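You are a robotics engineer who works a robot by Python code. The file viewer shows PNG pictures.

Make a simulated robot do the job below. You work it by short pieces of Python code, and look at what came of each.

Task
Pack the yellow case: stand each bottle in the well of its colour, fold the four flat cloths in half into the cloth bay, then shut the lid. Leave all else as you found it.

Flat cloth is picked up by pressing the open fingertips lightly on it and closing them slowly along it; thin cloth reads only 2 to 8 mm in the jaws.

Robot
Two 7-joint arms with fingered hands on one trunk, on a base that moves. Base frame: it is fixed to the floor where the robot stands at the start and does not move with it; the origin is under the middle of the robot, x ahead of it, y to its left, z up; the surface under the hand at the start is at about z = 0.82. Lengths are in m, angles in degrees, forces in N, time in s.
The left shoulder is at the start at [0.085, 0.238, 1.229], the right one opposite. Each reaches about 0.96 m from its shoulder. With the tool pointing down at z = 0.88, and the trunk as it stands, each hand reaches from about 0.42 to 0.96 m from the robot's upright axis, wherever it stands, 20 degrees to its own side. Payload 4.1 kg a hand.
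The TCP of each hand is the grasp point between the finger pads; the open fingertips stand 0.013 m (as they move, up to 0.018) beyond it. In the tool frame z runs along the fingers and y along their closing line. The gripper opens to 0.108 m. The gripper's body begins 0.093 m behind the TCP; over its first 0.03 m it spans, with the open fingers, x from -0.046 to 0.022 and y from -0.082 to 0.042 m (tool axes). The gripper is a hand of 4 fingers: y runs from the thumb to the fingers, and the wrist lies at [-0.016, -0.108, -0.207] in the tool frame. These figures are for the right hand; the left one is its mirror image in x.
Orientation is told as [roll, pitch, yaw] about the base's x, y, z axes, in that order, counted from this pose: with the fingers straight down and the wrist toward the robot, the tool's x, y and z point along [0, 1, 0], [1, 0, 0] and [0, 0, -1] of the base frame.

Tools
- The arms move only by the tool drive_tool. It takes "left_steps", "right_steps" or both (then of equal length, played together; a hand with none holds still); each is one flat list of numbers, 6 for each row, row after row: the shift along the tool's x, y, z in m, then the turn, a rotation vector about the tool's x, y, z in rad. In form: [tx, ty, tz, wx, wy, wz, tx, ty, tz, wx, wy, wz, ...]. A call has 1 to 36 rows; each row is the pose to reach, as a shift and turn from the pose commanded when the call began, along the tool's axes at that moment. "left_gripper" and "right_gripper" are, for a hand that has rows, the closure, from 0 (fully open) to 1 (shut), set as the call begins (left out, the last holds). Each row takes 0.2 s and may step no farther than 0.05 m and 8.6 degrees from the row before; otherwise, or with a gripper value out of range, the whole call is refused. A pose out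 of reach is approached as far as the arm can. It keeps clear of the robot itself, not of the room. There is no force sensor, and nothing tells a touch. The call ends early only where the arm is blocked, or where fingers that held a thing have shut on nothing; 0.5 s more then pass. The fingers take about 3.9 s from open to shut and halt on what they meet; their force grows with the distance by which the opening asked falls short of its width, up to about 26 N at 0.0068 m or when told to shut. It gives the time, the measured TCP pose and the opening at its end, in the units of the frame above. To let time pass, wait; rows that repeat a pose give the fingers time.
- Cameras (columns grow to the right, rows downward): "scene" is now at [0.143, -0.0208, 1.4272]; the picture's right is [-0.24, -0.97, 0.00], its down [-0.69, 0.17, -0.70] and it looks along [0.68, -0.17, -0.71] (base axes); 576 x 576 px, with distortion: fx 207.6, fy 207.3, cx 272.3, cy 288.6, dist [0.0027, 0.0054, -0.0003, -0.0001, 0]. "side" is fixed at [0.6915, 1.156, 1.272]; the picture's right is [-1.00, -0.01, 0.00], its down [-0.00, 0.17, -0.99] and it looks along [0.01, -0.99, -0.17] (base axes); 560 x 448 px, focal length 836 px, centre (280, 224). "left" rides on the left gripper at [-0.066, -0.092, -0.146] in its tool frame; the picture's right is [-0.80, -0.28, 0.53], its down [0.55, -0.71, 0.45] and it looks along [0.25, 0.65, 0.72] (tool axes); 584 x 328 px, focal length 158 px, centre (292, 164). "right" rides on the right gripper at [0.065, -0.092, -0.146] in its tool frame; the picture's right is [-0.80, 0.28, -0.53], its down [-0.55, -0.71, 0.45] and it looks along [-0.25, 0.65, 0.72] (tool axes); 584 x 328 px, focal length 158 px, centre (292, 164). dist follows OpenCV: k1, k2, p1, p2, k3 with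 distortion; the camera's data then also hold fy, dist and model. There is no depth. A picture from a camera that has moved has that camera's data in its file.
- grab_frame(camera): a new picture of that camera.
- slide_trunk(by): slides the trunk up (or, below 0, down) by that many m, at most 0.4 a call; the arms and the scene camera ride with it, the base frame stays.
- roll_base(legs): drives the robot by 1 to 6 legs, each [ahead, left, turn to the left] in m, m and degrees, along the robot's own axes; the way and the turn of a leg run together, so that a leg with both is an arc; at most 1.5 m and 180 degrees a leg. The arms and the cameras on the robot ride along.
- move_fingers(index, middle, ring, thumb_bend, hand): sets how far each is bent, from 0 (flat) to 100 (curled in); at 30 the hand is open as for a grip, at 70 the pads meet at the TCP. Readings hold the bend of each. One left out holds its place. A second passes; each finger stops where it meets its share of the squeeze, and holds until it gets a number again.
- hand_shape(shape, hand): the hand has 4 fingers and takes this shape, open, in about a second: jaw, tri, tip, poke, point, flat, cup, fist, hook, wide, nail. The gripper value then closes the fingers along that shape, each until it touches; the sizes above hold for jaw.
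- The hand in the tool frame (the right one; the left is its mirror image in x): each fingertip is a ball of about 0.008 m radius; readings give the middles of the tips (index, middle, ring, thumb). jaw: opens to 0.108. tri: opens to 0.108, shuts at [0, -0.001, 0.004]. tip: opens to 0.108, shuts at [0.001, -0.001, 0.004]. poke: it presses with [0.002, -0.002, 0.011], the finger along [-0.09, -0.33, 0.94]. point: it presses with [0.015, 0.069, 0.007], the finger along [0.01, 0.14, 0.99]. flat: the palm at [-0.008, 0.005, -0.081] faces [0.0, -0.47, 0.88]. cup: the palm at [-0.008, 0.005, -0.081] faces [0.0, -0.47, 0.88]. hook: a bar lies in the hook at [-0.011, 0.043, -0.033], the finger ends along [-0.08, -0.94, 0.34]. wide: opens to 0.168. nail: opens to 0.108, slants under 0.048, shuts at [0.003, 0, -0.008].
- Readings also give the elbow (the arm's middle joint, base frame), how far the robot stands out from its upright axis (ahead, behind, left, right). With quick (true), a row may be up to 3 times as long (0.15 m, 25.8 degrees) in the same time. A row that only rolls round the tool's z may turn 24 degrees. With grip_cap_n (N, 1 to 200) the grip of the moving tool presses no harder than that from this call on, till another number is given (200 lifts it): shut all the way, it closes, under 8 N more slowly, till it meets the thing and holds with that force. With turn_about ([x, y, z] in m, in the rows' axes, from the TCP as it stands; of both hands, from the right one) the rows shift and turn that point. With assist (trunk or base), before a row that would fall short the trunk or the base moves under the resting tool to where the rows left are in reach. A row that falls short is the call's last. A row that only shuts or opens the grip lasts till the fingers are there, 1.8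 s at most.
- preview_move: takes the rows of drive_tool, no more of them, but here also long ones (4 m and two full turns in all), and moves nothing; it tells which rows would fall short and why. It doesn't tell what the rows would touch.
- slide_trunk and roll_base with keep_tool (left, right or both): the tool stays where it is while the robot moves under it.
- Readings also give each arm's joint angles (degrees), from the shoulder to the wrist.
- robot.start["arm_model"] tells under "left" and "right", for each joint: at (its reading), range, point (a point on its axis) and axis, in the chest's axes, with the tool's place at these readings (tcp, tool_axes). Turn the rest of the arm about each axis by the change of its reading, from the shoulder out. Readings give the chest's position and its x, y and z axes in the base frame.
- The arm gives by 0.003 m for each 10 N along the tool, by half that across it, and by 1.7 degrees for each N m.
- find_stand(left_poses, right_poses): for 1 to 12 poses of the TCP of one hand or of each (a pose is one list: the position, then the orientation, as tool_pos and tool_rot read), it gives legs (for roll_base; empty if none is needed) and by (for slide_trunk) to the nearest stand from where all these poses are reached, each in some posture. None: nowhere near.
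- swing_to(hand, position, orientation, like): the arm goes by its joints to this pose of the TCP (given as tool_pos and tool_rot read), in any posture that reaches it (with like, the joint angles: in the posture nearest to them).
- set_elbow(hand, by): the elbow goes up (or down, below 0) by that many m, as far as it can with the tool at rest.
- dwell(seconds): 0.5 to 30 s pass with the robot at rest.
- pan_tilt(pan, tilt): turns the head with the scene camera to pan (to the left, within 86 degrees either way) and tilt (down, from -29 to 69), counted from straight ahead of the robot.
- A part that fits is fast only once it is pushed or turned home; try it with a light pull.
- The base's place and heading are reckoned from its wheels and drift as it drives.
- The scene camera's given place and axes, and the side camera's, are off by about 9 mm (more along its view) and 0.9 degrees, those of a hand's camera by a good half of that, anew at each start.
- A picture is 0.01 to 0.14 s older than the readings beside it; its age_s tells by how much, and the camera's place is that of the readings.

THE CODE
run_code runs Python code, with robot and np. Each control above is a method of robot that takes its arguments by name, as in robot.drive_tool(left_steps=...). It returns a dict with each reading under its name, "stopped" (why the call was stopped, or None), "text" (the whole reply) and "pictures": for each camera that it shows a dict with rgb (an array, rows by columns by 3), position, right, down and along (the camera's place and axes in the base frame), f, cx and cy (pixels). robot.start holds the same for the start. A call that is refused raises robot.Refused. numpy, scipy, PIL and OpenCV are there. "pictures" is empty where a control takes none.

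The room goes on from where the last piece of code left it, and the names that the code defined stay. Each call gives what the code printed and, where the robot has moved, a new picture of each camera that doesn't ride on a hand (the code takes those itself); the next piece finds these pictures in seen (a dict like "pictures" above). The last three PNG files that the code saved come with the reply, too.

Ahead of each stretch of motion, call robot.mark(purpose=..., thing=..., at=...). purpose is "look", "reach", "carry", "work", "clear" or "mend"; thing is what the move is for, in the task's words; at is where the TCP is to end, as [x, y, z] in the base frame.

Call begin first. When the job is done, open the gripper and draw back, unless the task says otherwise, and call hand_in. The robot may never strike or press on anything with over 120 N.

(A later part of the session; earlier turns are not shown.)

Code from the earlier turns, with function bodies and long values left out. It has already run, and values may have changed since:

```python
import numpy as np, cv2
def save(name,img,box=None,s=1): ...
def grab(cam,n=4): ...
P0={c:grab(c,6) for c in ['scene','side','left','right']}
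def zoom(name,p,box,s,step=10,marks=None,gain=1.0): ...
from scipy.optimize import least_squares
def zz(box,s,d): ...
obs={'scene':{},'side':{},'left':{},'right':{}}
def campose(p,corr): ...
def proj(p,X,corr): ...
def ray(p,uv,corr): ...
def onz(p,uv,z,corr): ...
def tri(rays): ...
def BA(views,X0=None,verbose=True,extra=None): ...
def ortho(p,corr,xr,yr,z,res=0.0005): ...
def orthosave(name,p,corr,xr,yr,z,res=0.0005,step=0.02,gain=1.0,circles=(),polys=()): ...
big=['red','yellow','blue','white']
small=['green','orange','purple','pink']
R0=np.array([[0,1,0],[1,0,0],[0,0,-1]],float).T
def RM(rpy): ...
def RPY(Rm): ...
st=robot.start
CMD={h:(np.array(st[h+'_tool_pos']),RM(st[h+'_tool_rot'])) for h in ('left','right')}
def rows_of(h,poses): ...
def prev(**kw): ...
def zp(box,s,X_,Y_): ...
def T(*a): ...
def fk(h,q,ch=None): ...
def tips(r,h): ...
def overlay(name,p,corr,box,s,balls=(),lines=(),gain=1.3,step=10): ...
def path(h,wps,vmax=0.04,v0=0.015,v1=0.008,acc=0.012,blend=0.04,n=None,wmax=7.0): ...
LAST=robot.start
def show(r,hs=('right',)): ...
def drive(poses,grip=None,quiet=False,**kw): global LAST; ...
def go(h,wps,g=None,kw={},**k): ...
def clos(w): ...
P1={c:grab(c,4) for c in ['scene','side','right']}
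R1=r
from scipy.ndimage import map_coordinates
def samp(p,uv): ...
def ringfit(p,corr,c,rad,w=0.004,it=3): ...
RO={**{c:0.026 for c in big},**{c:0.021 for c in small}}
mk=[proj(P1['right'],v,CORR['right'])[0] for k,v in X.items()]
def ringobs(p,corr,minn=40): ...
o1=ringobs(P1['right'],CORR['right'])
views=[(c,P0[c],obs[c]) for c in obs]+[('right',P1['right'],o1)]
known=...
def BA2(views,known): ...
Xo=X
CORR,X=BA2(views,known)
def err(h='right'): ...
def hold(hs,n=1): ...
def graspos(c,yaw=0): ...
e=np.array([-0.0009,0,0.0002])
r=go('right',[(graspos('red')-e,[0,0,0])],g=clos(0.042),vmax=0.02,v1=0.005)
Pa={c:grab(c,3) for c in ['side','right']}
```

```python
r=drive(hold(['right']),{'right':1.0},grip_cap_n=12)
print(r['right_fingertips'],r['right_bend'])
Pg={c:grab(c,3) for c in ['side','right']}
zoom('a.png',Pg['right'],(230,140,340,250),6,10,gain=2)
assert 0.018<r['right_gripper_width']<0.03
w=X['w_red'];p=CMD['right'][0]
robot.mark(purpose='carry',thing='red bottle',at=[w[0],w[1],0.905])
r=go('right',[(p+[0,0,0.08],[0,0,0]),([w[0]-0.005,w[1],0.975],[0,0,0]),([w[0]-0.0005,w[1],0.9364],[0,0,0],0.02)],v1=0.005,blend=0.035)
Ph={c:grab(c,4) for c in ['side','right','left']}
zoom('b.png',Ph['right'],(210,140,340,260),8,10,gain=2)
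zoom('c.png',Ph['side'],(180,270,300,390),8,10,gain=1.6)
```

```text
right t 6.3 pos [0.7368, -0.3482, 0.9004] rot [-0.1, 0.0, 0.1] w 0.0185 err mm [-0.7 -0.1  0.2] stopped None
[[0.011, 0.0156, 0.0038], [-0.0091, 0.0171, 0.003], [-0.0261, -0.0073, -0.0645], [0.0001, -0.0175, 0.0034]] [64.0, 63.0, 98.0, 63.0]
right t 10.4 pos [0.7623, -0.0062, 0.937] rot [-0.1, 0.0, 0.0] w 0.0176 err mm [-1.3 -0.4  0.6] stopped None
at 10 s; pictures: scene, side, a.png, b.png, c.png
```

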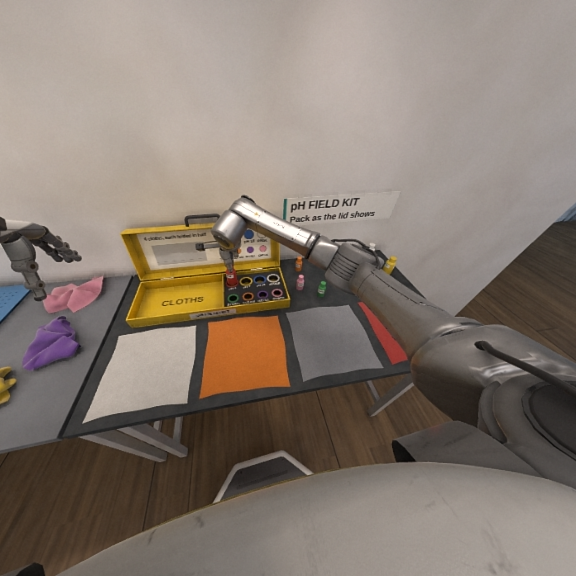

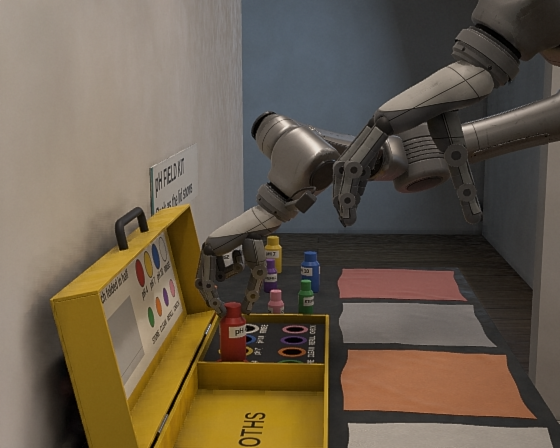

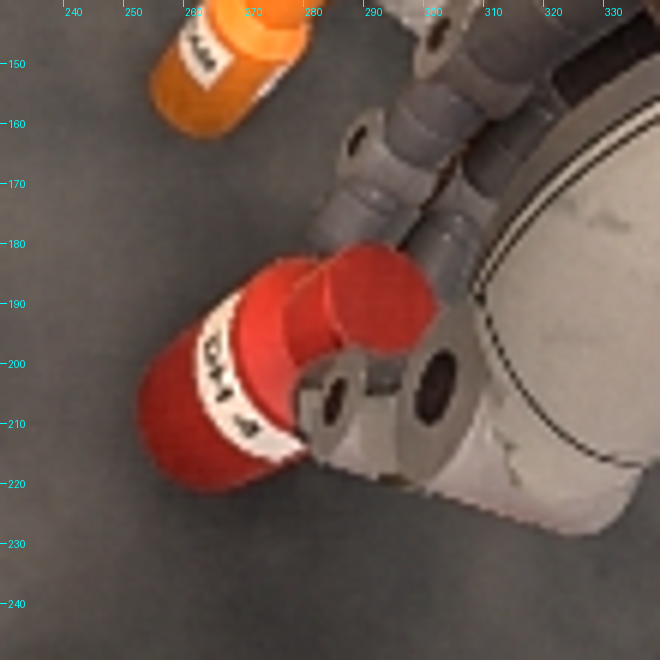

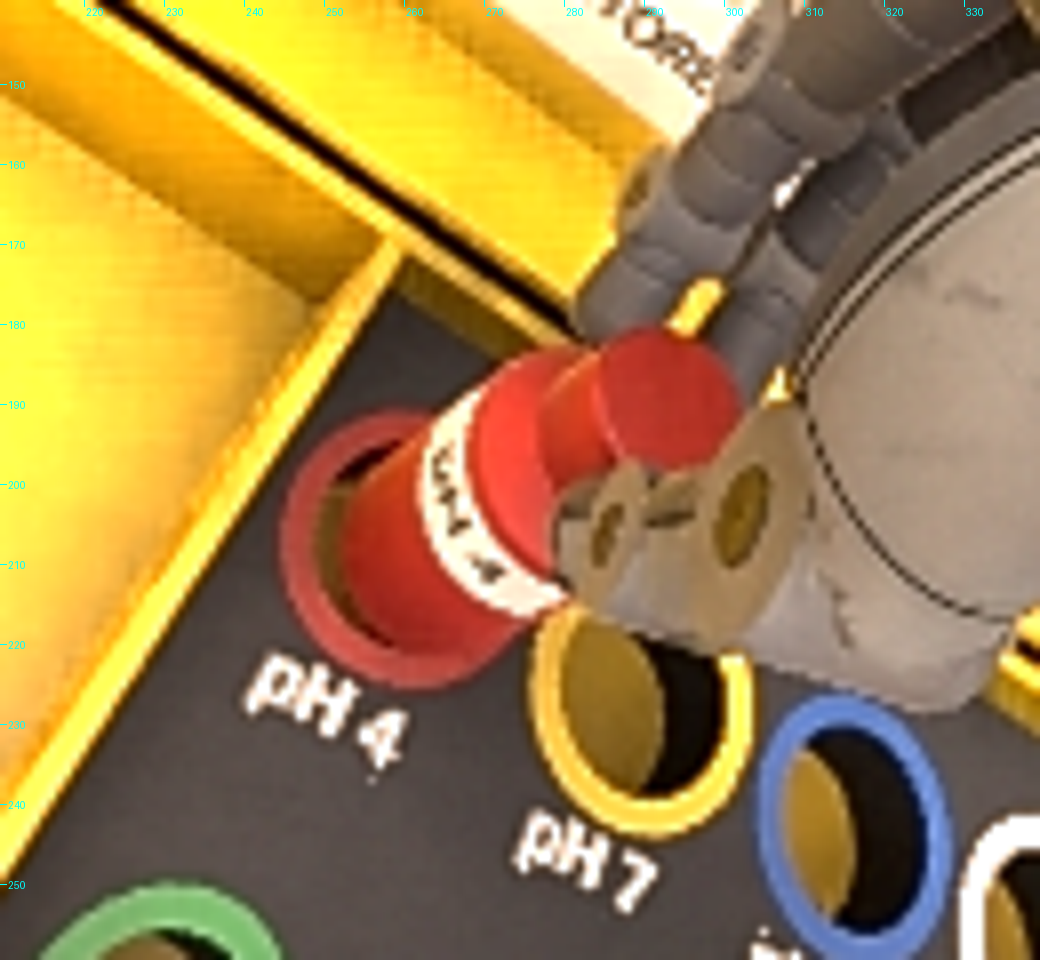

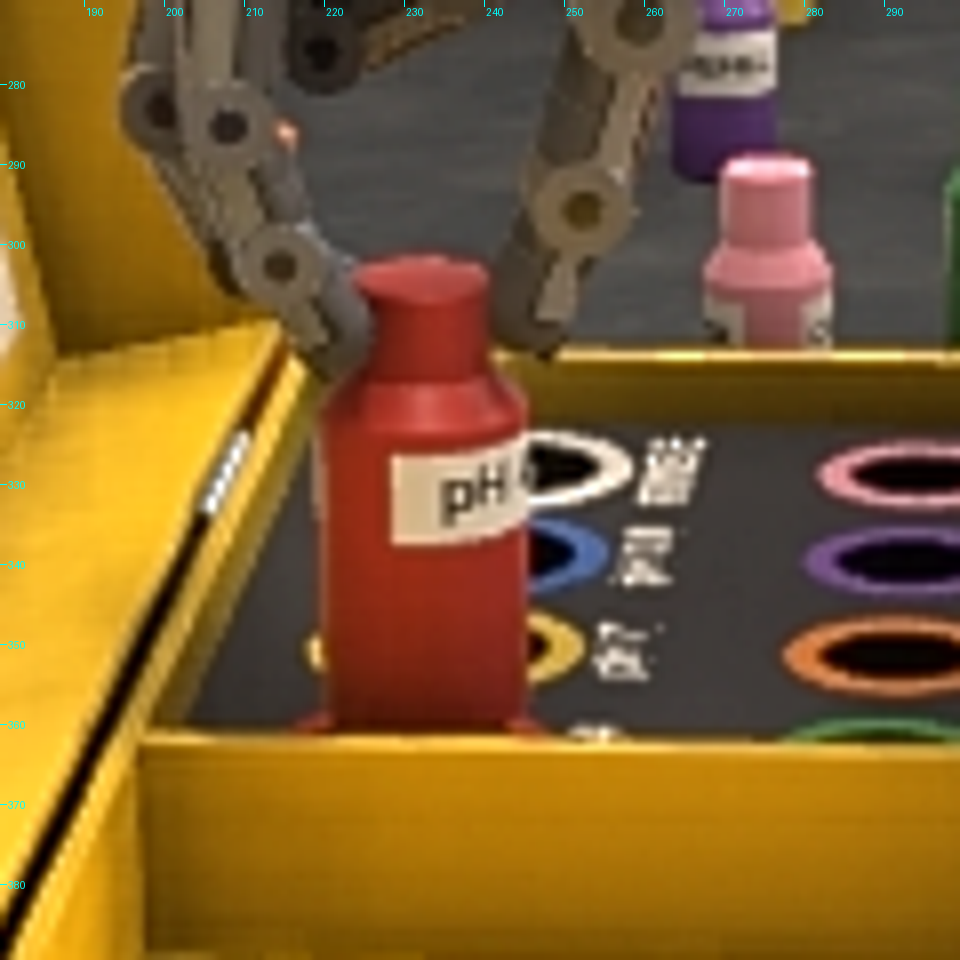

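```python
DIM={c:(0.019,0.013,0.082,0.058) for c in big};DIM.update({c:(0.014,0.0095,0.068,0.044) for c in small})
def model_pts(c,B,Tp,cam_t,kind):
    """outline points (3D) with an inward neighbour, for bottle with foot B and cap top Tp"""
    rb,rc,H,hb=DIM[c];ax=(Tp-B)/np.linalg.norm(Tp-B)
    v=cam_t-B;v=v-ax*(v@ax);D=np.linalg.norm(v);u=v/D;w=np.cross(ax,u);al=np.arccos(rb/D)
    P=[];I=[];tag=[];dirn=lambda a:np.cos(a)*u+np.sin(a)*w
    if kind!='side':
        for a in np.linspace(-al*0.97,al*0.97,40): P.append(B+rb*dirn(a));I.append(B+rb*dirn(a)+ax*0.002-0.001*dirn(a));tag.append(0)
    for s in (-1,1):
        for h in np.linspace(0.004,hb-0.019 if kind!='side' else hb-0.017,14): P.append(B+ax*h+rb*dirn(s*al));I.append(B+ax*h+(rb-0.002)*dirn(s*al));tag.append(1)
    for a in (np.linspace(1.2,2*np.pi-1.2,24) if kind!='side' else []): P.append(Tp+rc*dirn(a));I.append(Tp+(rc-0.002)*dirn(a));tag.append(2)
    return np.array(P),np.array(I),np.array(tag)
THUMB=np.array([(276,203),(281,197),(287,195),(293,196),(298,190),(303,184),(330,184),(340,240),(300,228),(276,218)],np.float32)
def edgefind(p,corr,c,B,Tp,kind,w):
    t,_=campose(p,corr);P,I,tag=model_pts(c,B,Tp,t,kind);uv=proj(p,P,corr);ui=proj(p,I,corr)
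    tg=np.gradient(uv,axis=0)
    for i in range(len(uv)):
        nb=[j for j in (i-1,i+1) if 0<=j<len(uv) and tag[j]==tag[i] and np.linalg.norm(P[j]-P[i])<0.008]
        tg[i]=uv[max(nb+[i])]-uv[min(nb+[i])]
    n=np.c_[tg[:,1],-tg[:,0]];n/=np.linalg.norm(n,axis=1)[:,None]+1e-9;n*=np.sign(((uv-ui)*n).sum(1))[:,None]
    ss=np.arange(-w-0.5,w+0.51,0.125);out=[]
    for i in range(len(uv)):
        if kind=='right' and cv2.pointPolygonTest(THUMB,tuple(map(float,uv[i])),True)>-1.5: continue
        s=samp(p,uv[i]+ss[:,None]*n[i]);g=np.linalg.norm(s[8:]-s[:-8],axis=1);k=g.argmax()
        if g[k]<12 or k in(0,len(g)-1): continue
        m=np.abs(np.arange(len(g))-k)<=6;wt=np.maximum(g[m]-0.6*g[k],0)
        out.append((i,uv[i]+n[i]*(ss[4:-4][m]@wt/wt.sum()),n[i]))
    return out
def botfit(c,pics,B,Tp,verbose=True):
    v=np.r_[B[:2],Tp[:2]];mk=lambda v:(np.r_[v[:2],B[2]],np.r_[v[2:],Tp[2]])
    for w in (2.0,1.5,1.0):
        E=[(p,k,edgefind(p,CORR[k],c,*mk(v),k,w)) for k,p in pics.items()]
        def f(v):
            r=[]
            for p,k,e in E:
                uv=proj(p,model_pts(c,*mk(v),campose(p,CORR[k])[0],k)[0],CORR[k]);r+=[(uv[i]-q)@n for i,q,n in e]
            return np.r_[r,(v[2:]-Tp[:2])/0.005]
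        s=least_squares(f,v,loss='cauchy',f_scale=0.3,x_scale=0.001);v=s.x
    if verbose: print(' fit n',[len(e) for _,_,e in E],'mad px',np.median(np.abs(s.fun)).round(2))
    return mk(v)
def botlines(c,B,Tp):
    rb,rc,H,hb=DIM[c];ax=(Tp-B)/np.linalg.norm(Tp-B);a=np.cross(ax,[1,0,0]);a/=np.linalg.norm(a);b=np.cross(ax,a);th=np.linspace(0,2*np.pi,50)[:,None];ci=np.cos(th)*a+np.sin(th)*b
    return [B+rb*ci,B+ax*hb+rb*ci,Tp+rc*ci]
def circ(c,r): th=np.linspace(0,2*np.pi,50);return c+r*np.c_[np.cos(th),np.sin(th),0*th]
ZT=0.823
Tp=X['c_red'];B=Tp-[0,0,0.082]
for nm,PP in (('pre',Pa),('grip',Pg)):
    b,t=botfit('red',{'right':PP['right']},B,Tp);print(nm,(b-B)*1000,(t-Tp)*1000)
overlay('a.png',Pg['right'],CORR['right'],(240,170,320,230),12,lines=botlines('red',b,t),gain=2)
d=np.array(LAST['right_tool_pos'])-np.array([0.7368,-0.3482,0.9004])
for pics in ({'right':Ph['right']},{'right':Ph['right'],'side':Ph['side']}):
    b,t=botfit('red',pics,B+d,Tp+d);print('hover',(b-X['w_red'])*1000,(t-X['w_red'])*1000)
for c in big+small:
    f=ringfit(Ph['right'],CORR['right'],X['w_'+c],RO[c])
    if f: print(c,np.round((f[0]-X['w_'+c])*1000,2),round(f[1]*1000,2),f[2],round(f[3]*1000,2))
overlay('b.png',Ph['right'],CORR['right'],(235,170,320,235),12,lines=botlines('red',b,t)+[circ(X['w_red'],0.026)],gain=2)
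zoom('c.png',Ph['left'],(390,50,490,140),9,10,gain=1.3)
```

```text
fit n [65] mad px 0.1
pre [ 2.1668 -1.3854  0.    ] [-0.1012  0.2213  0.    ]
 fit n [64] mad px 0.15
grip [ 1.0561 -1.5824  0.    ] [-1.6162 -0.0192  0.    ]
 fit n [49] mad px 0.18
hover [-1.139  -0.5656  6.4997] [-2.3378 -0.6309 88.4997]
 fit n [48, 24] mad px 0.19
hover [-2.042  -0.1104  6.4997] [-2.4739 -0.5275 88.4997]
red [0.94 1.47 0.  ] 25.74 35 0.14
yellow [1.58 0.45 0.  ] 26.46 26 0.15
blue [1.56 0.02 0.  ] 26.17 43 0.2
white [1.09 0.09 0.  ] 26.27 65 0.3
green [0.96 0.84 0.  ] 21.1 64 0.15
orange [0.89 0.47 0.  ] 21.21 68 0.12
purple [ 0.95 -0.02  0.  ] 20.97 53 0.15
pink [ 0.85 -0.08  0.  ] 21.15 38 0.18
at 10 s; pictures: a.png, b.png, c.png
```

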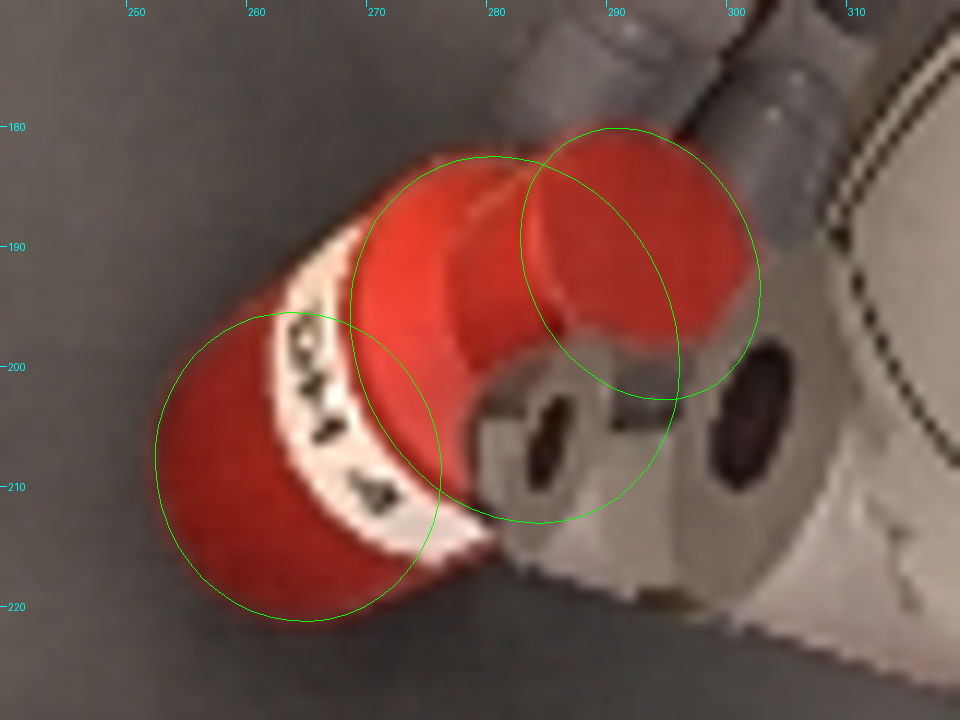

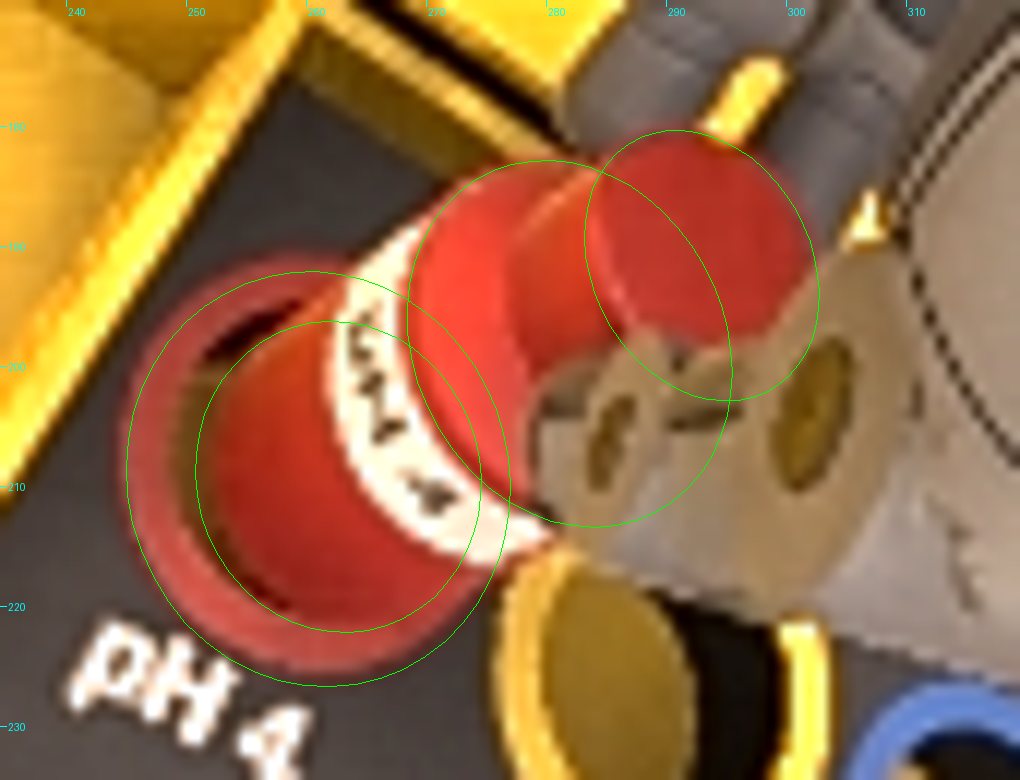

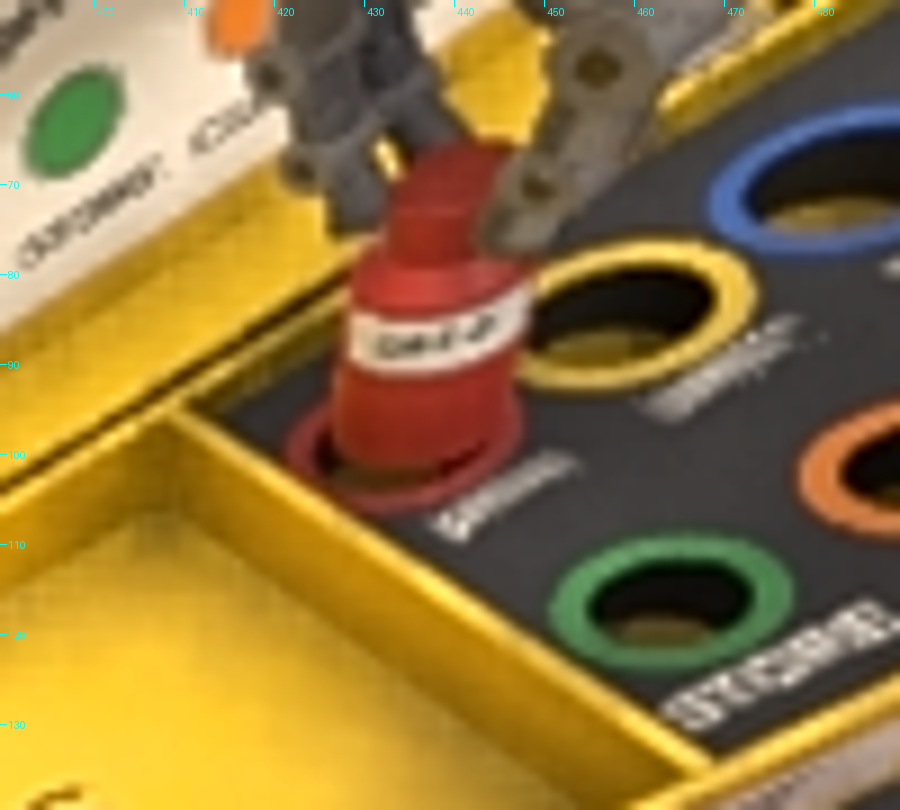

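```python
def flank(p,corr,c,B,Tp,hs,w=2.5):
    """sideways offset (m) of the body's middle from the model, for each height; and that sideways direction"""
    rb=DIM[c][0];t,_=campose(p,corr);ax=(Tp-B)/np.linalg.norm(Tp-B);out=[]
    lat=np.cross(B-t,ax);lat/=np.linalg.norm(lat);ss=np.arange(-0.006,0.00601,0.0001)
    for h in hs:
        e=[]
        for s in(-1,1):
            pr=samp(p,proj(p,B+ax*h+np.outer(s*rb+ss,lat),corr));g=np.linalg.norm(pr[16:]-pr[:-16],axis=1);k=g.argmax()
            m=np.abs(np.arange(len(g))-k)<=14;wt=np.maximum(g[m]-0.6*g[k],0);e.append(s*rb+ss[8:-8][m]@wt/wt.sum())
        out.append(((e[0]+e[1])/2,e[1]-e[0]))
    return np.array(out)*1000,lat
B0=X['w_red']+[0,0,0.0065];hs=np.arange(0.004,0.05,0.005)
for k in ('side','left','right'):
    o,lat=flank(Ph[k],CORR[k],'red',B0,B0+[0,0,0.082],hs);print(k,lat,'\n',o.T.round(1))
for c in big+small:
    f=ringfit(Ph['left'],CORR['left'],X['w_'+c],RO[c])
    if f: print(c,np.round((f[0]-X['w_'+c])*1000,2),round(f[1]*1000,2),f[2],round(f[3]*1000,2))
Bp=X['c_red']-[0,0,0.082]
for k in ('side','right'):
    o,lat=flank(Pa[k],CORR[k],'red',Bp,Bp+[0,0,0.082],hs);print('pre',k,lat,'\n',o.T.round(1))
```

```text
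side [-0.9979 -0.0643  0.    ] 
 [[ 3.6  2.6  3.7  3.5  2.3  2.4  0.2 -4.7  1.1 -1.3]
 [37.8 41.6 40.3 40.2 37.6 37.8 33.1 37.5 37.5 45.5]]
left [-0.7059 -0.7083  0.    ] 
 [[-0.5  1.8  2.2  3.4 -0.3  3.4  3.6  3.2  3.2  4. ]
 [46.3 44.4 37.9 40.9 33.9 35.3 35.9 35.6 38.  38. ]]
right [-0.546  -0.8378  0.    ] 
 [[ 2.2  0.8  1.7  2.8  0.4 -1.2  2.5  2.9 -0.7 -1.4]
 [40.7 29.6 33.5 33.5 37.1 33.9 41.3 42.1 35.3 34. ]]
yellow [ 0.2  -0.46  0.  ] 26.38 44 0.26
blue [ 0.33 -0.83  0.  ] 25.97 37 0.23
white [-0.14 -0.21  0.  ] 26.34 63 0.3
green [0.35 0.01 0.  ] 21.06 44 0.27
orange [ 0.08 -0.28  0.  ] 21.31 66 0.18
purple [ 0.13 -0.52  0.  ] 21.12 63 0.23
pink [-0.03 -0.45  0.  ] 21.29 53 0.21
pre side [-0.9995 -0.0322  0.    ] 
 [[ 1.1  1.3  1.2  1.3  1.4  2.9  3.   0.5 -0.3  0.5]
 [39.  39.1 38.9 38.9 39.1 42.1 42.1 37.  35.5 36.8]]
pre right [-0.5512 -0.8344  0.    ] 
 [[-0.1 -0.2 -0.6 -0.  -1.5 -2.6  1.4 -0.1 -0.6  1.5]
 [38.3 38.7 29.6 33.8 33.7 33.3 40.7 38.7 38.1 42.5]]
at 10 s; pictures: none, as the robot has not moved
```

```python
def onplane(p,uv,corr,P,n):
    t,d=ray(p,uv,corr);return t+d*((P-t)@n)/(d@n)
ey=X['k_FL']-X['k_FR'];ey[2]=0;ey/=np.linalg.norm(ey);ex=np.array([ey[1],-ey[0],0]);print(ex,ey,np.degrees(np.arctan2(ex[1],ex[0])))
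print('bay floor',onplane(P0['side'],zp((40,190),4,880,801),CORR['side'],X['k_DF']+0.002*ey,ey))
p=CMD['right'][0].copy();q=p+[0.0025,0.0016,0]
r=go('right',[(q+[0,0,-0.003],[0,0,0]),(q+[0,0,-0.031],[0,0,0])],vmax=0.006,v0=0.004,v1=0.004,blend=0.001)
Pi={c:grab(c,3) for c in ['side','right']}
zoom('b.png',Pi['right'],(210,140,340,260),6,10,gain=2)
zoom('c.png',Pi['side'],(180,270,300,390),6,10,gain=1.6)
print(r['right_fingertips'])
```

```text
[ 0.9984 -0.0567  0.    ] [0.0567 0.9984 0.    ] -3.2517918450202403
bay floor [0.722  0.0338 0.8271]
right t 12.1 pos [0.7644, -0.0039, 0.9065] rot [-0.1, 0.0, 0.1] w 0.0181 err mm [-1.7  0.3  1.1] stopped None
[[0.0087, 0.0157, 0.0044], [-0.0102, 0.0161, 0.0038], [-0.0262, -0.0046, -0.0707], [0.0001, -0.0175, 0.0034]]
at 12 s; pictures: scene, side, b.png, c.png
```

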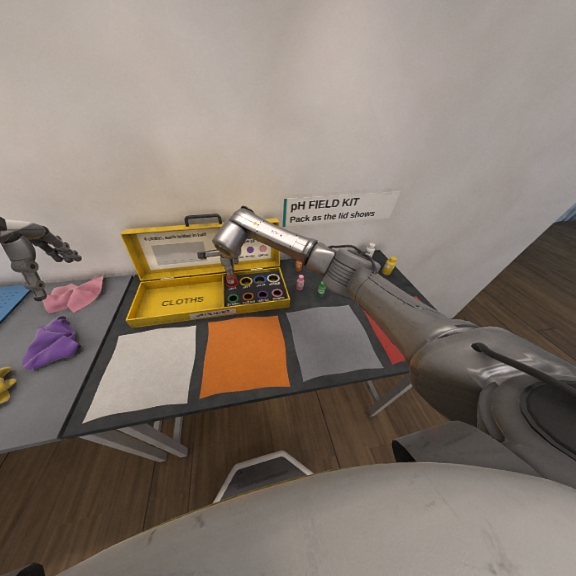

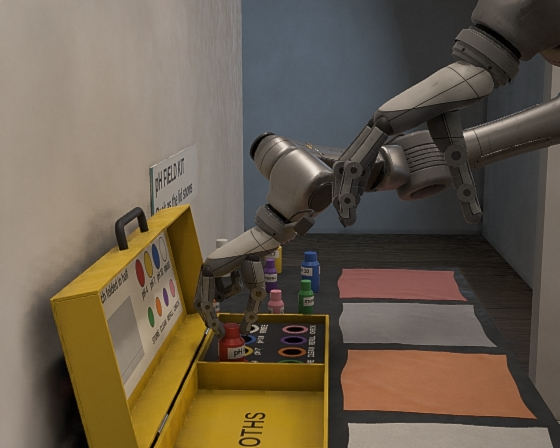

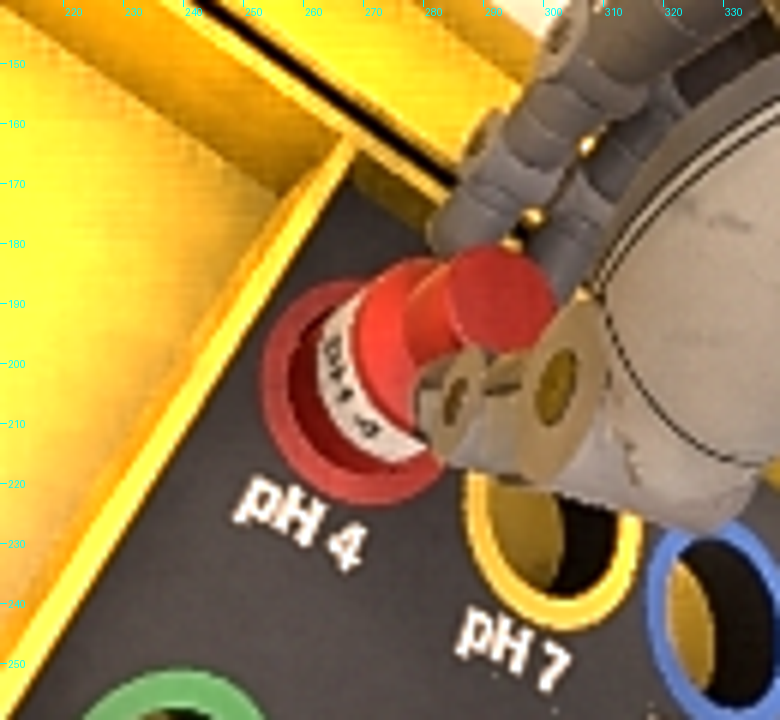

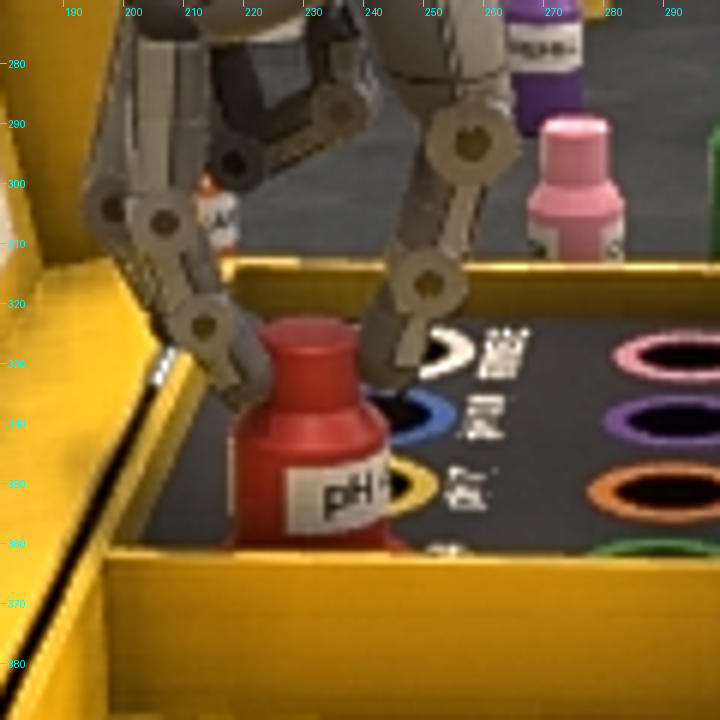

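```python
def check(poses):
    t=robot.preview_move(**{h+'_steps':rows_of(h,p) for h,p in poses.items()})['text']
    ok=t.startswith('every row')
    if not ok: print('PREVIEW',t)
    return ok
def gochk(h,wps,g=None,kw={},**k):
    P=path(h,wps,**k);assert len(P)<=36,len(P)
    assert check({h:P})
    return drive({h:P},None if g is None else {h:g},**kw)
def release(w=0.04):
    drive(hold(['right']),{'right':clos(w)},quiet=True)
def reach(c,yaw,via=(),zc=0.955,e=np.array([-0.0009,0,0.0002]),w=0.042):
    g=graspos(c,yaw)-e;p=CMD['right'][0];o=RPY(CMD['right'][1])
    robot.mark(purpose='reach',thing=c+' bottle',at=list(map(float,g)))
    r=gochk('right',[([p[0]-0.003,p[1],zc],o)]+list(via)+[([g[0],g[1],zc],[0,0,yaw]),(g,[0,0,yaw],0.02)],g=clos(w),v1=0.006,blend=0.03,vmax=0.045)
    Pa={k:grab(k,3) for k in ['side','right']}
    Tp=X['c_'+c];B=Tp-[0,0,DIM[c][2]]
    b,t=botfit(c,{'right':Pa['right']},B,Tp);Q=RM(r['right_tool_rot'])
    print('foot',(b-B)*1000,'top',(t-Tp)*1000,'top in tool',Q.T@(t-np.array(r['right_tool_pos']))*1000)
    overlay('a.png',Pa['right'],CORR['right'],(240,160,330,235),8,lines=botlines(c,b,t),gain=2)
    return b,t
r=drive({'right':[(CMD['right'][0]+[0,0,-0.0025],CMD['right'][1])]})
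robot.mark(purpose='clear',thing='red bottle',at=[0.763,-0.004,0.955])
release()
b,t=reach('yellow',-30,via=[([0.73,-0.3,0.965],[0,0,-10])])
print(LAST['right_joint angles'],LAST['chest position'])
```

```text
right t 12.8 pos [0.7649, -0.0043, 0.9049] rot [-0.1, 0.0, 0.0] w 0.0179 err mm [-1.2 -0.1  2. ] stopped None
right t 19.5 pos [0.7104, -0.6869, 0.9008] rot [0.1, -0.1, -30.0] w 0.041 err mm [-1.  -0.1  0.6] stopped None
 fit n [71] mad px 0.12
foot [ 0.7541 -2.1276  0.    ] top [-0.166  -0.0046  0.    ] top in tool [ 0.0603  1.1164 -4.129 ]
[43.4, 65.9, -31.2, 40.6, -113.2, 49.9, -170.1] [0.0046, -0.0008, 1.2234]
at 20 s; pictures: scene, side, a.png
```

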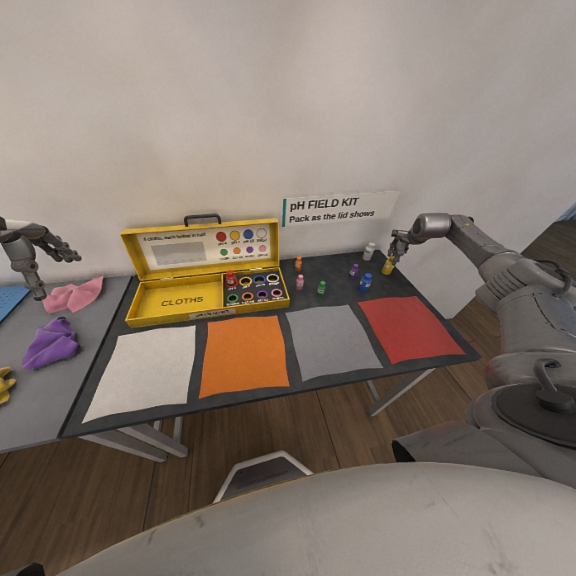

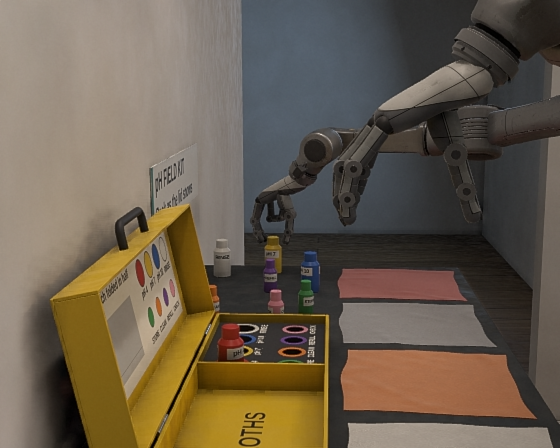

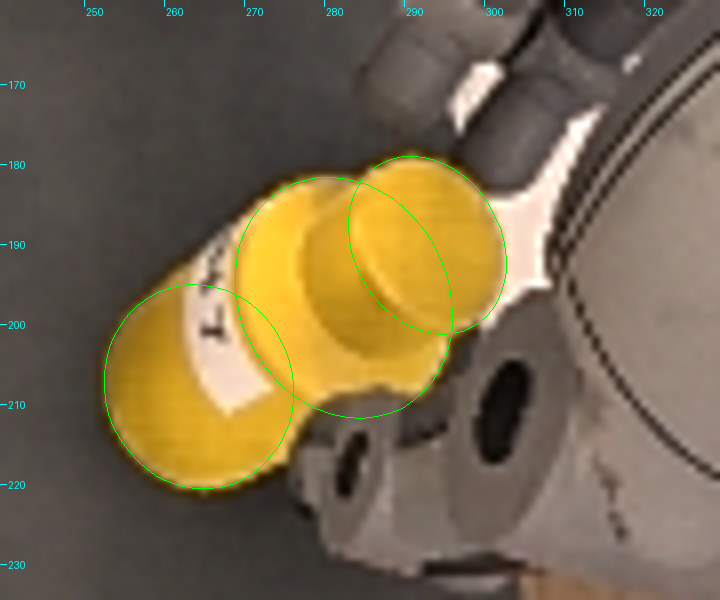

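```python
def fetch(c,via=(),yaw=0,aim=(0.0018,0.0008),lift=0.085,zv=0.98):
    global ZG
    r=drive(hold(['right']),{'right':1.0},grip_cap_n=12)
    print(r['right_fingertips'])
    assert 0.006<r['right_gripper_width']<0.03
    ZG=r['right_tool_pos'][2]-ZT     # TCP above the foot
    w=X['w_'+c];p=CMD['right'][0];o=RPY(CMD['right'][1])
    robot.mark(purpose='carry',thing=c+' bottle',at=[float(w[0]),float(w[1]),0.827+ZG])
    zh=0.859+ZG-0.0006
    r=gochk('right',[(p+[0,0,lift],o)]+list(via)+[([w[0]-0.003,w[1],zv],[0,0,yaw]),([w[0]+aim[0],w[1]+aim[1],zh],[0,0,yaw],0.02)],v1=0.005,blend=0.035,vmax=0.045)
    return measure(c)
def measure(c):
    global Ph
    Ph={k:grab(k,4) for k in ['side','right','left']};w=X['w_'+c];tcp=np.array(LAST['right_tool_pos'])
    B=tcp-[0,0,ZG];Tp=B+[0,0,DIM[c][2]]
    b,t=botfit(c,{'right':Ph['right']},B,Tp)
    offs={}
    for k in big+small:
        f=ringfit(Ph['right'],CORR['right'],X['w_'+k],RO[k])
        if f and f[3]<0.0004 and np.linalg.norm(X['w_'+k]-w)<0.11: offs[k]=(f[0]-X['w_'+k],f[2]);print('  ring',k,np.round((f[0]-X['w_'+k])*1000,2),round(f[1]*1000,2),f[2],round(f[3]*1000,2))
    ro=sum(v*n for v,n in offs.values())/sum(n for v,n in offs.values())
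    print('foot-well',(b-w-ro)*1000,'top-well',(t-w-ro)*1000,'tcp-well',(tcp-w-ro)*1000)
    B0=np.r_[w[:2],B[2]];hs=np.arange(0.004,DIM[c][3]-0.008,0.004)
    for k in ('side','left'):
        o,lat=flank(Ph[k],CORR[k],c,B0,B0+[0,0,0.08],hs);good=np.abs(o[:,1]-DIM[c][0]*2000-0.3)<1.2
        print(' ',k,lat[:2].round(2),o[good,0].round(1),'hand cam gives',round((b-w-ro)@lat*1000,1))
    overlay('a.png',Ph['right'],CORR['right'],(235,170,320,235),10,lines=botlines(c,b,t)+[circ(w+ro,RO[c])],gain=1.8)
    u=proj(Ph['side'],w,CORR['side'])[0].astype(int)
    overlay('b.png',Ph['side'],CORR['side'],(u[0]-35,u[1]-60,u[0]+35,u[1]+15),10,lines=botlines(c,B0,B0+[0,0,DIM[c][2]]),gain=1.6)
    return b-w-ro
off=fetch('yellow',via=[([0.73,-0.3,0.985],[0,0,-10])])
```

```text
right t 21.2 pos [0.7103, -0.687, 0.9003] rot [0.2, 0.0, -30.0] w 0.0197 err mm [-1.1 -0.2  0.1] stopped None
[[0.0093, 0.0154, 0.0047], [-0.0107, 0.0165, 0.0039], [-0.0264, -0.0068, -0.0635], [-0.0013, -0.0186, 0.0026]]
right t 26.5 pos [0.7618, -0.0607, 0.9368] rot [0.1, -0.1, -0.2] w 0.019 err mm [-1.3 -0.1  1.1] stopped None
 fit n [66] mad px 0.14
  ring green [0.72 0.86 0.  ] 21.05 66 0.11
  ring orange [0.8  0.61 0.  ] 21.11 67 0.1
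  ring purple [0.77 0.25 0.  ] 21.08 67 0.13
foot-well [-3.0886  1.9938  6.7418] top-well [-1.4844  0.4551 88.7418] tcp-well [-0.2401  0.1136 84.0418]
  side [-1.   -0.06] [0.3 0.4 0.4 0.4] hand cam gives 3.0
  left [-0.77 -0.64] [1.4 1.3 1.  1.4 1.2 1.  0.5] hand cam gives 1.1
at 26 s; pictures: scene, side, a.png, b.png
```

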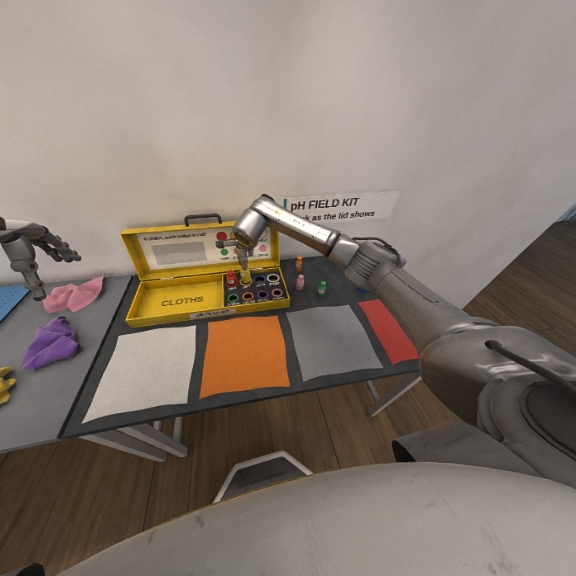

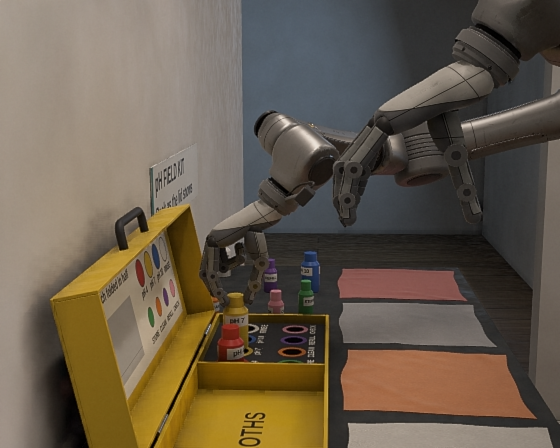

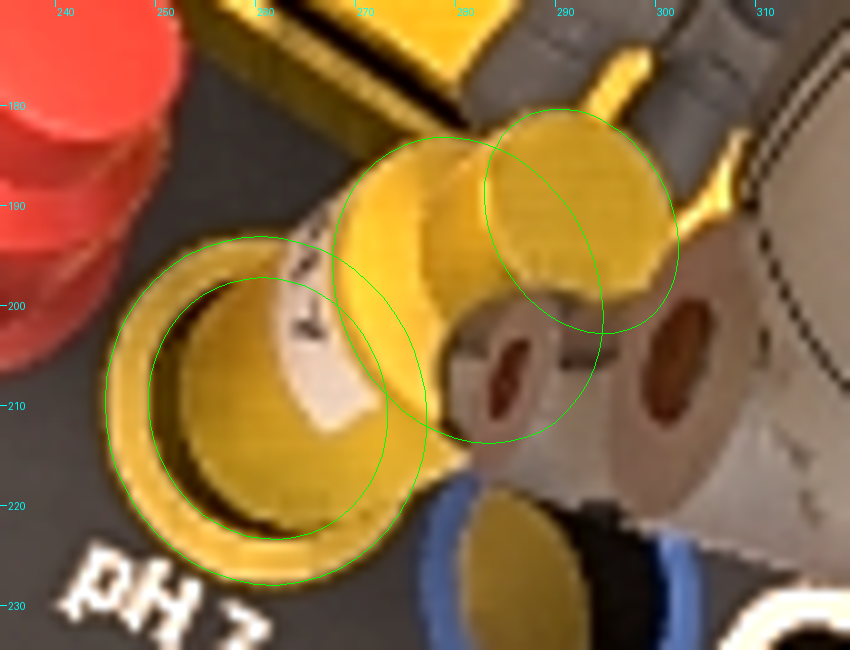

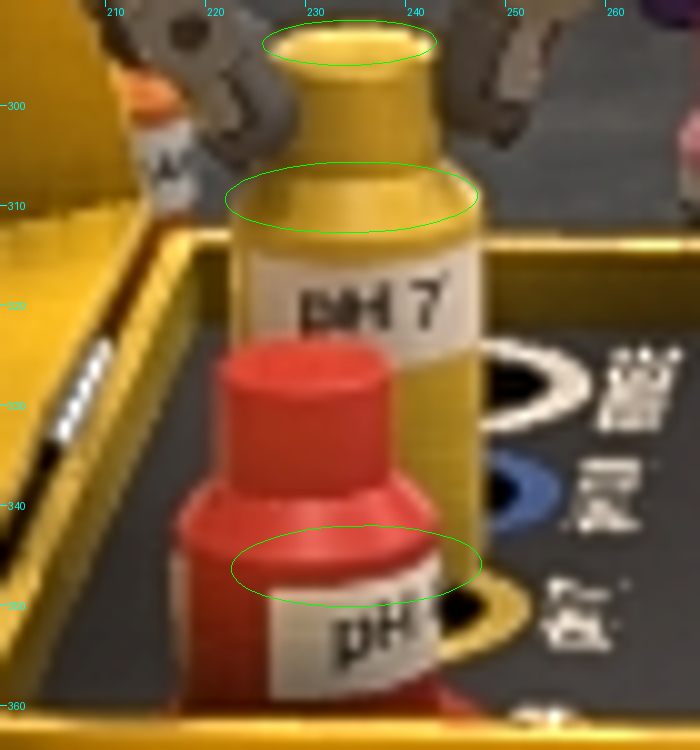

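```python
def botfit(c,pics,B,Tp,verbose=True,ws=(1.5,1.2,1.0)):
    v=np.r_[B[:2],Tp[:2]];mk=lambda v:(np.r_[v[:2],B[2]],np.r_[v[2:],Tp[2]])
    for w in ws:
        E=[(p,k,edgefind(p,CORR[k],c,*mk(v),k,w)) for k,p in pics.items()]
        def f(v):
            r=[]
            for p,k,e in E:
                uv=proj(p,model_pts(c,*mk(v),campose(p,CORR[k])[0],k)[0],CORR[k]);r+=[(uv[i]-q)@n for i,q,n in e]
            return np.r_[r,(v[2:]-Tp[:2])/0.005]
        s=least_squares(f,v,loss='cauchy',f_scale=0.3,x_scale=0.001);v=s.x
    if verbose: print(' fit n',[len(e) for _,_,e in E],'mad px',np.median(np.abs(s.fun)).round(2))
    return mk(v)
FB=np.array([0.0019,-0.0014,0])  # the foot's outline always reads this much farther from the hand camera (seen on the standing bottles)
tcp=np.array(LAST['right_tool_pos']);w=X['w_yellow'];ro=np.array([0.0008,0.0006,0])
b,t=botfit('yellow',{'right':Ph['right']},tcp-[0,0,ZG]+FB,tcp-[0,0,ZG-0.082],ws=(1,1))
print((b-w-ro)*1000,(b-FB-w-ro)*1000,(t-w-ro)*1000,(b-tcp)*1000)
overlay('a.png',Ph['right'],CORR['right'],(235,170,320,235),10,lines=botlines('yellow',b,t)+[circ(w+ro,0.026),circ(w+ro,0.0198)],gain=1.8)
```

```text
fit n [64] mad px 0.15
[ 0.4282 -1.506   6.7418] [-1.4718 -0.106   6.7418] [-2.0003  1.1969 88.7418] [  0.7057  -1.5898 -77.3   ]
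at 26 s; pictures: a.png
```

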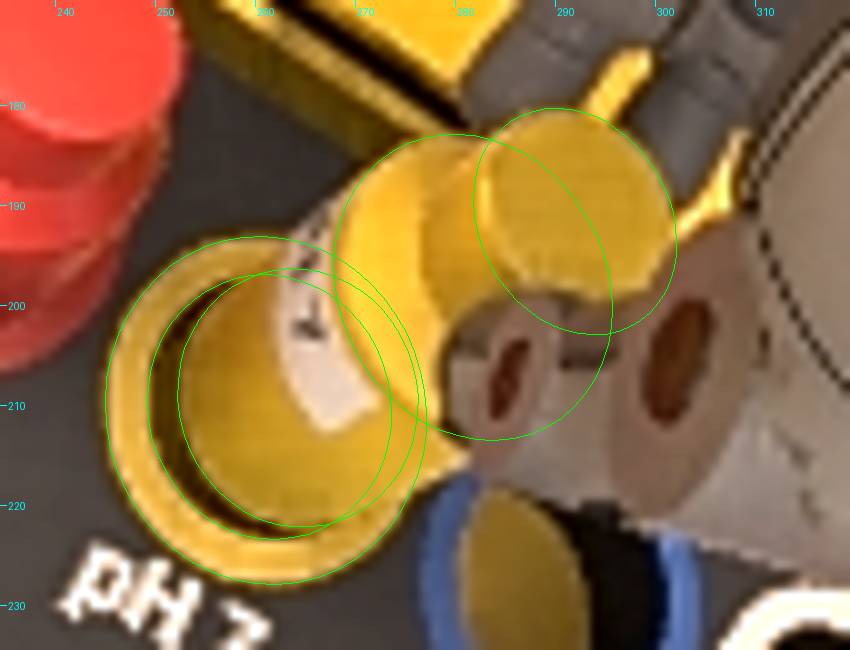

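```python
def measure(c):
    global Ph
    Ph={k:grab(k,4) for k in ['side','right','left']};w=X['w_'+c];tcp=np.array(LAST['right_tool_pos']);Q=RM(LAST['right_tool_rot'])
    fb=Q@R0.T@FB
    B=tcp-[0,0,ZG];Tp=B+[0,0,DIM[c][2]]
    b,t=botfit(c,{'right':Ph['right']},B+0.6*fb,Tp,ws=(1.25,1,1))
    offs={}
    for k in big+small:
        f=ringfit(Ph['right'],CORR['right'],X['w_'+k],RO[k])
        if f and f[3]<0.0004 and np.linalg.norm(X['w_'+k]-w)<0.11: offs[k]=(f[0]-X['w_'+k],f[2]);print('  ring',k,np.round((f[0]-X['w_'+k])*1000,2),round(f[1]*1000,2),f[2],round(f[3]*1000,2))
    ro=sum(v*n for v,n in offs.values())/sum(n for v,n in offs.values())
    d=(b-0.5*fb-w-ro)[:2]*1000;rad=fb[:2]/np.linalg.norm(fb);la=np.array([rad[1],-rad[0]])
    print('foot-well',d,'top-well',(t-w-ro)*1000,'tcp-well',(tcp-w-ro)*1000)
    A=[la/0.4,rad/0.9];y=[d@la/0.4,d@rad/0.9]
    B0=np.r_[w[:2],B[2]];hs=np.arange(0.004,DIM[c][3]-0.006,0.003)
    for k in ('side','left'):
        o,lat=flank(Ph[k],CORR[k],c,B0,B0+[0,0,0.08],hs);good=np.abs(o[:,1]-DIM[c][0]*2000-0.3)<1.2
        print(' ',k,lat[:2].round(2),o[good,0].round(1),'hand cam gives',round(d@lat[:2],1))
        if good.sum()>=3: A.append(lat[:2]/0.5);y.append(np.median(o[good,0])/0.5)
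    off=np.linalg.lstsq(np.array(A),np.array(y),rcond=None)[0];print('OFF mm',off)
    overlay('a.png',Ph['right'],CORR['right'],(235,170,320,235),9,lines=botlines(c,b,t)+[circ(w+ro,RO[c])],gain=1.8)
    u=proj(Ph['side'],w,CORR['side'])[0].astype(int)
    overlay('b.png',Ph['side'],CORR['side'],(u[0]-35,u[1]-60,u[0]+35,u[1]+15),8,lines=botlines(c,B0,B0+[0,0,DIM[c][2]]),gain=1.6)
    return np.r_[off/1000,0]
def insert(c,off):
    p=CMD['right'][0].copy();o=CMD['right'][1];q=p-off;zt=0.8268+ZG-err()[2]
    r=go('right',[(q+[0,0,-0.003],o),([q[0],q[1],zt],o)],vmax=0.007,v0=0.004,v1=0.004,blend=0.001)
    Pi={k:grab(k,2) for k in ['side','right']};w=X['w_'+c]
    B0=np.r_[w[:2],0.827];u=proj(Pi['side'],w,CORR['side'])[0].astype(int)
    overlay('b.png',Pi['side'],CORR['side'],(u[0]-35,u[1]-60,u[0]+35,u[1]+15),6,lines=botlines(c,B0,B0+[0,0,DIM[c][2]])[1:],gain=1.6)
    overlay('c.png',Pi['right'],CORR['right'],(235,165,320,235),7,lines=botlines(c,B0,B0+[0,0,DIM[c][2]])[1:],gain=1.8)
    assert err()[2]<0.0028 and not r['stopped'] and r['right_gripper_width']<(0.022 if c in big else 0.016)
    robot.mark(purpose='clear',thing=c+' bottle',at=[float(q[0]),float(q[1]),0.955])
    release(0.04 if c in big else 0.034)
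insert('yellow',np.array([-0.0006,-0.0007,0]))
b,t=reach('blue',-12,via=[([0.70,-0.3,0.965],[0,0,-5])])
```

```text
right t 28.0 pos [0.7623, -0.0604, 0.9053] rot [0.1, -0.1, -0.2] w 0.0188 err mm [-1.4 -0.5  2.3] stopped None
right t 33.9 pos [0.6318, -0.5224, 0.9011] rot [0.3, -0.1, -12.0] w 0.0422 err mm [-0.9  0.   0.9] stopped None
 fit n [49] mad px 0.13
foot [ 0.7455 -1.4745  0.    ] top [-0.4339 -0.215   0.    ] top in tool [-0.3099  0.8151 -3.8443]
at 34 s; pictures: scene, side, b.png, c.png, a.png
```

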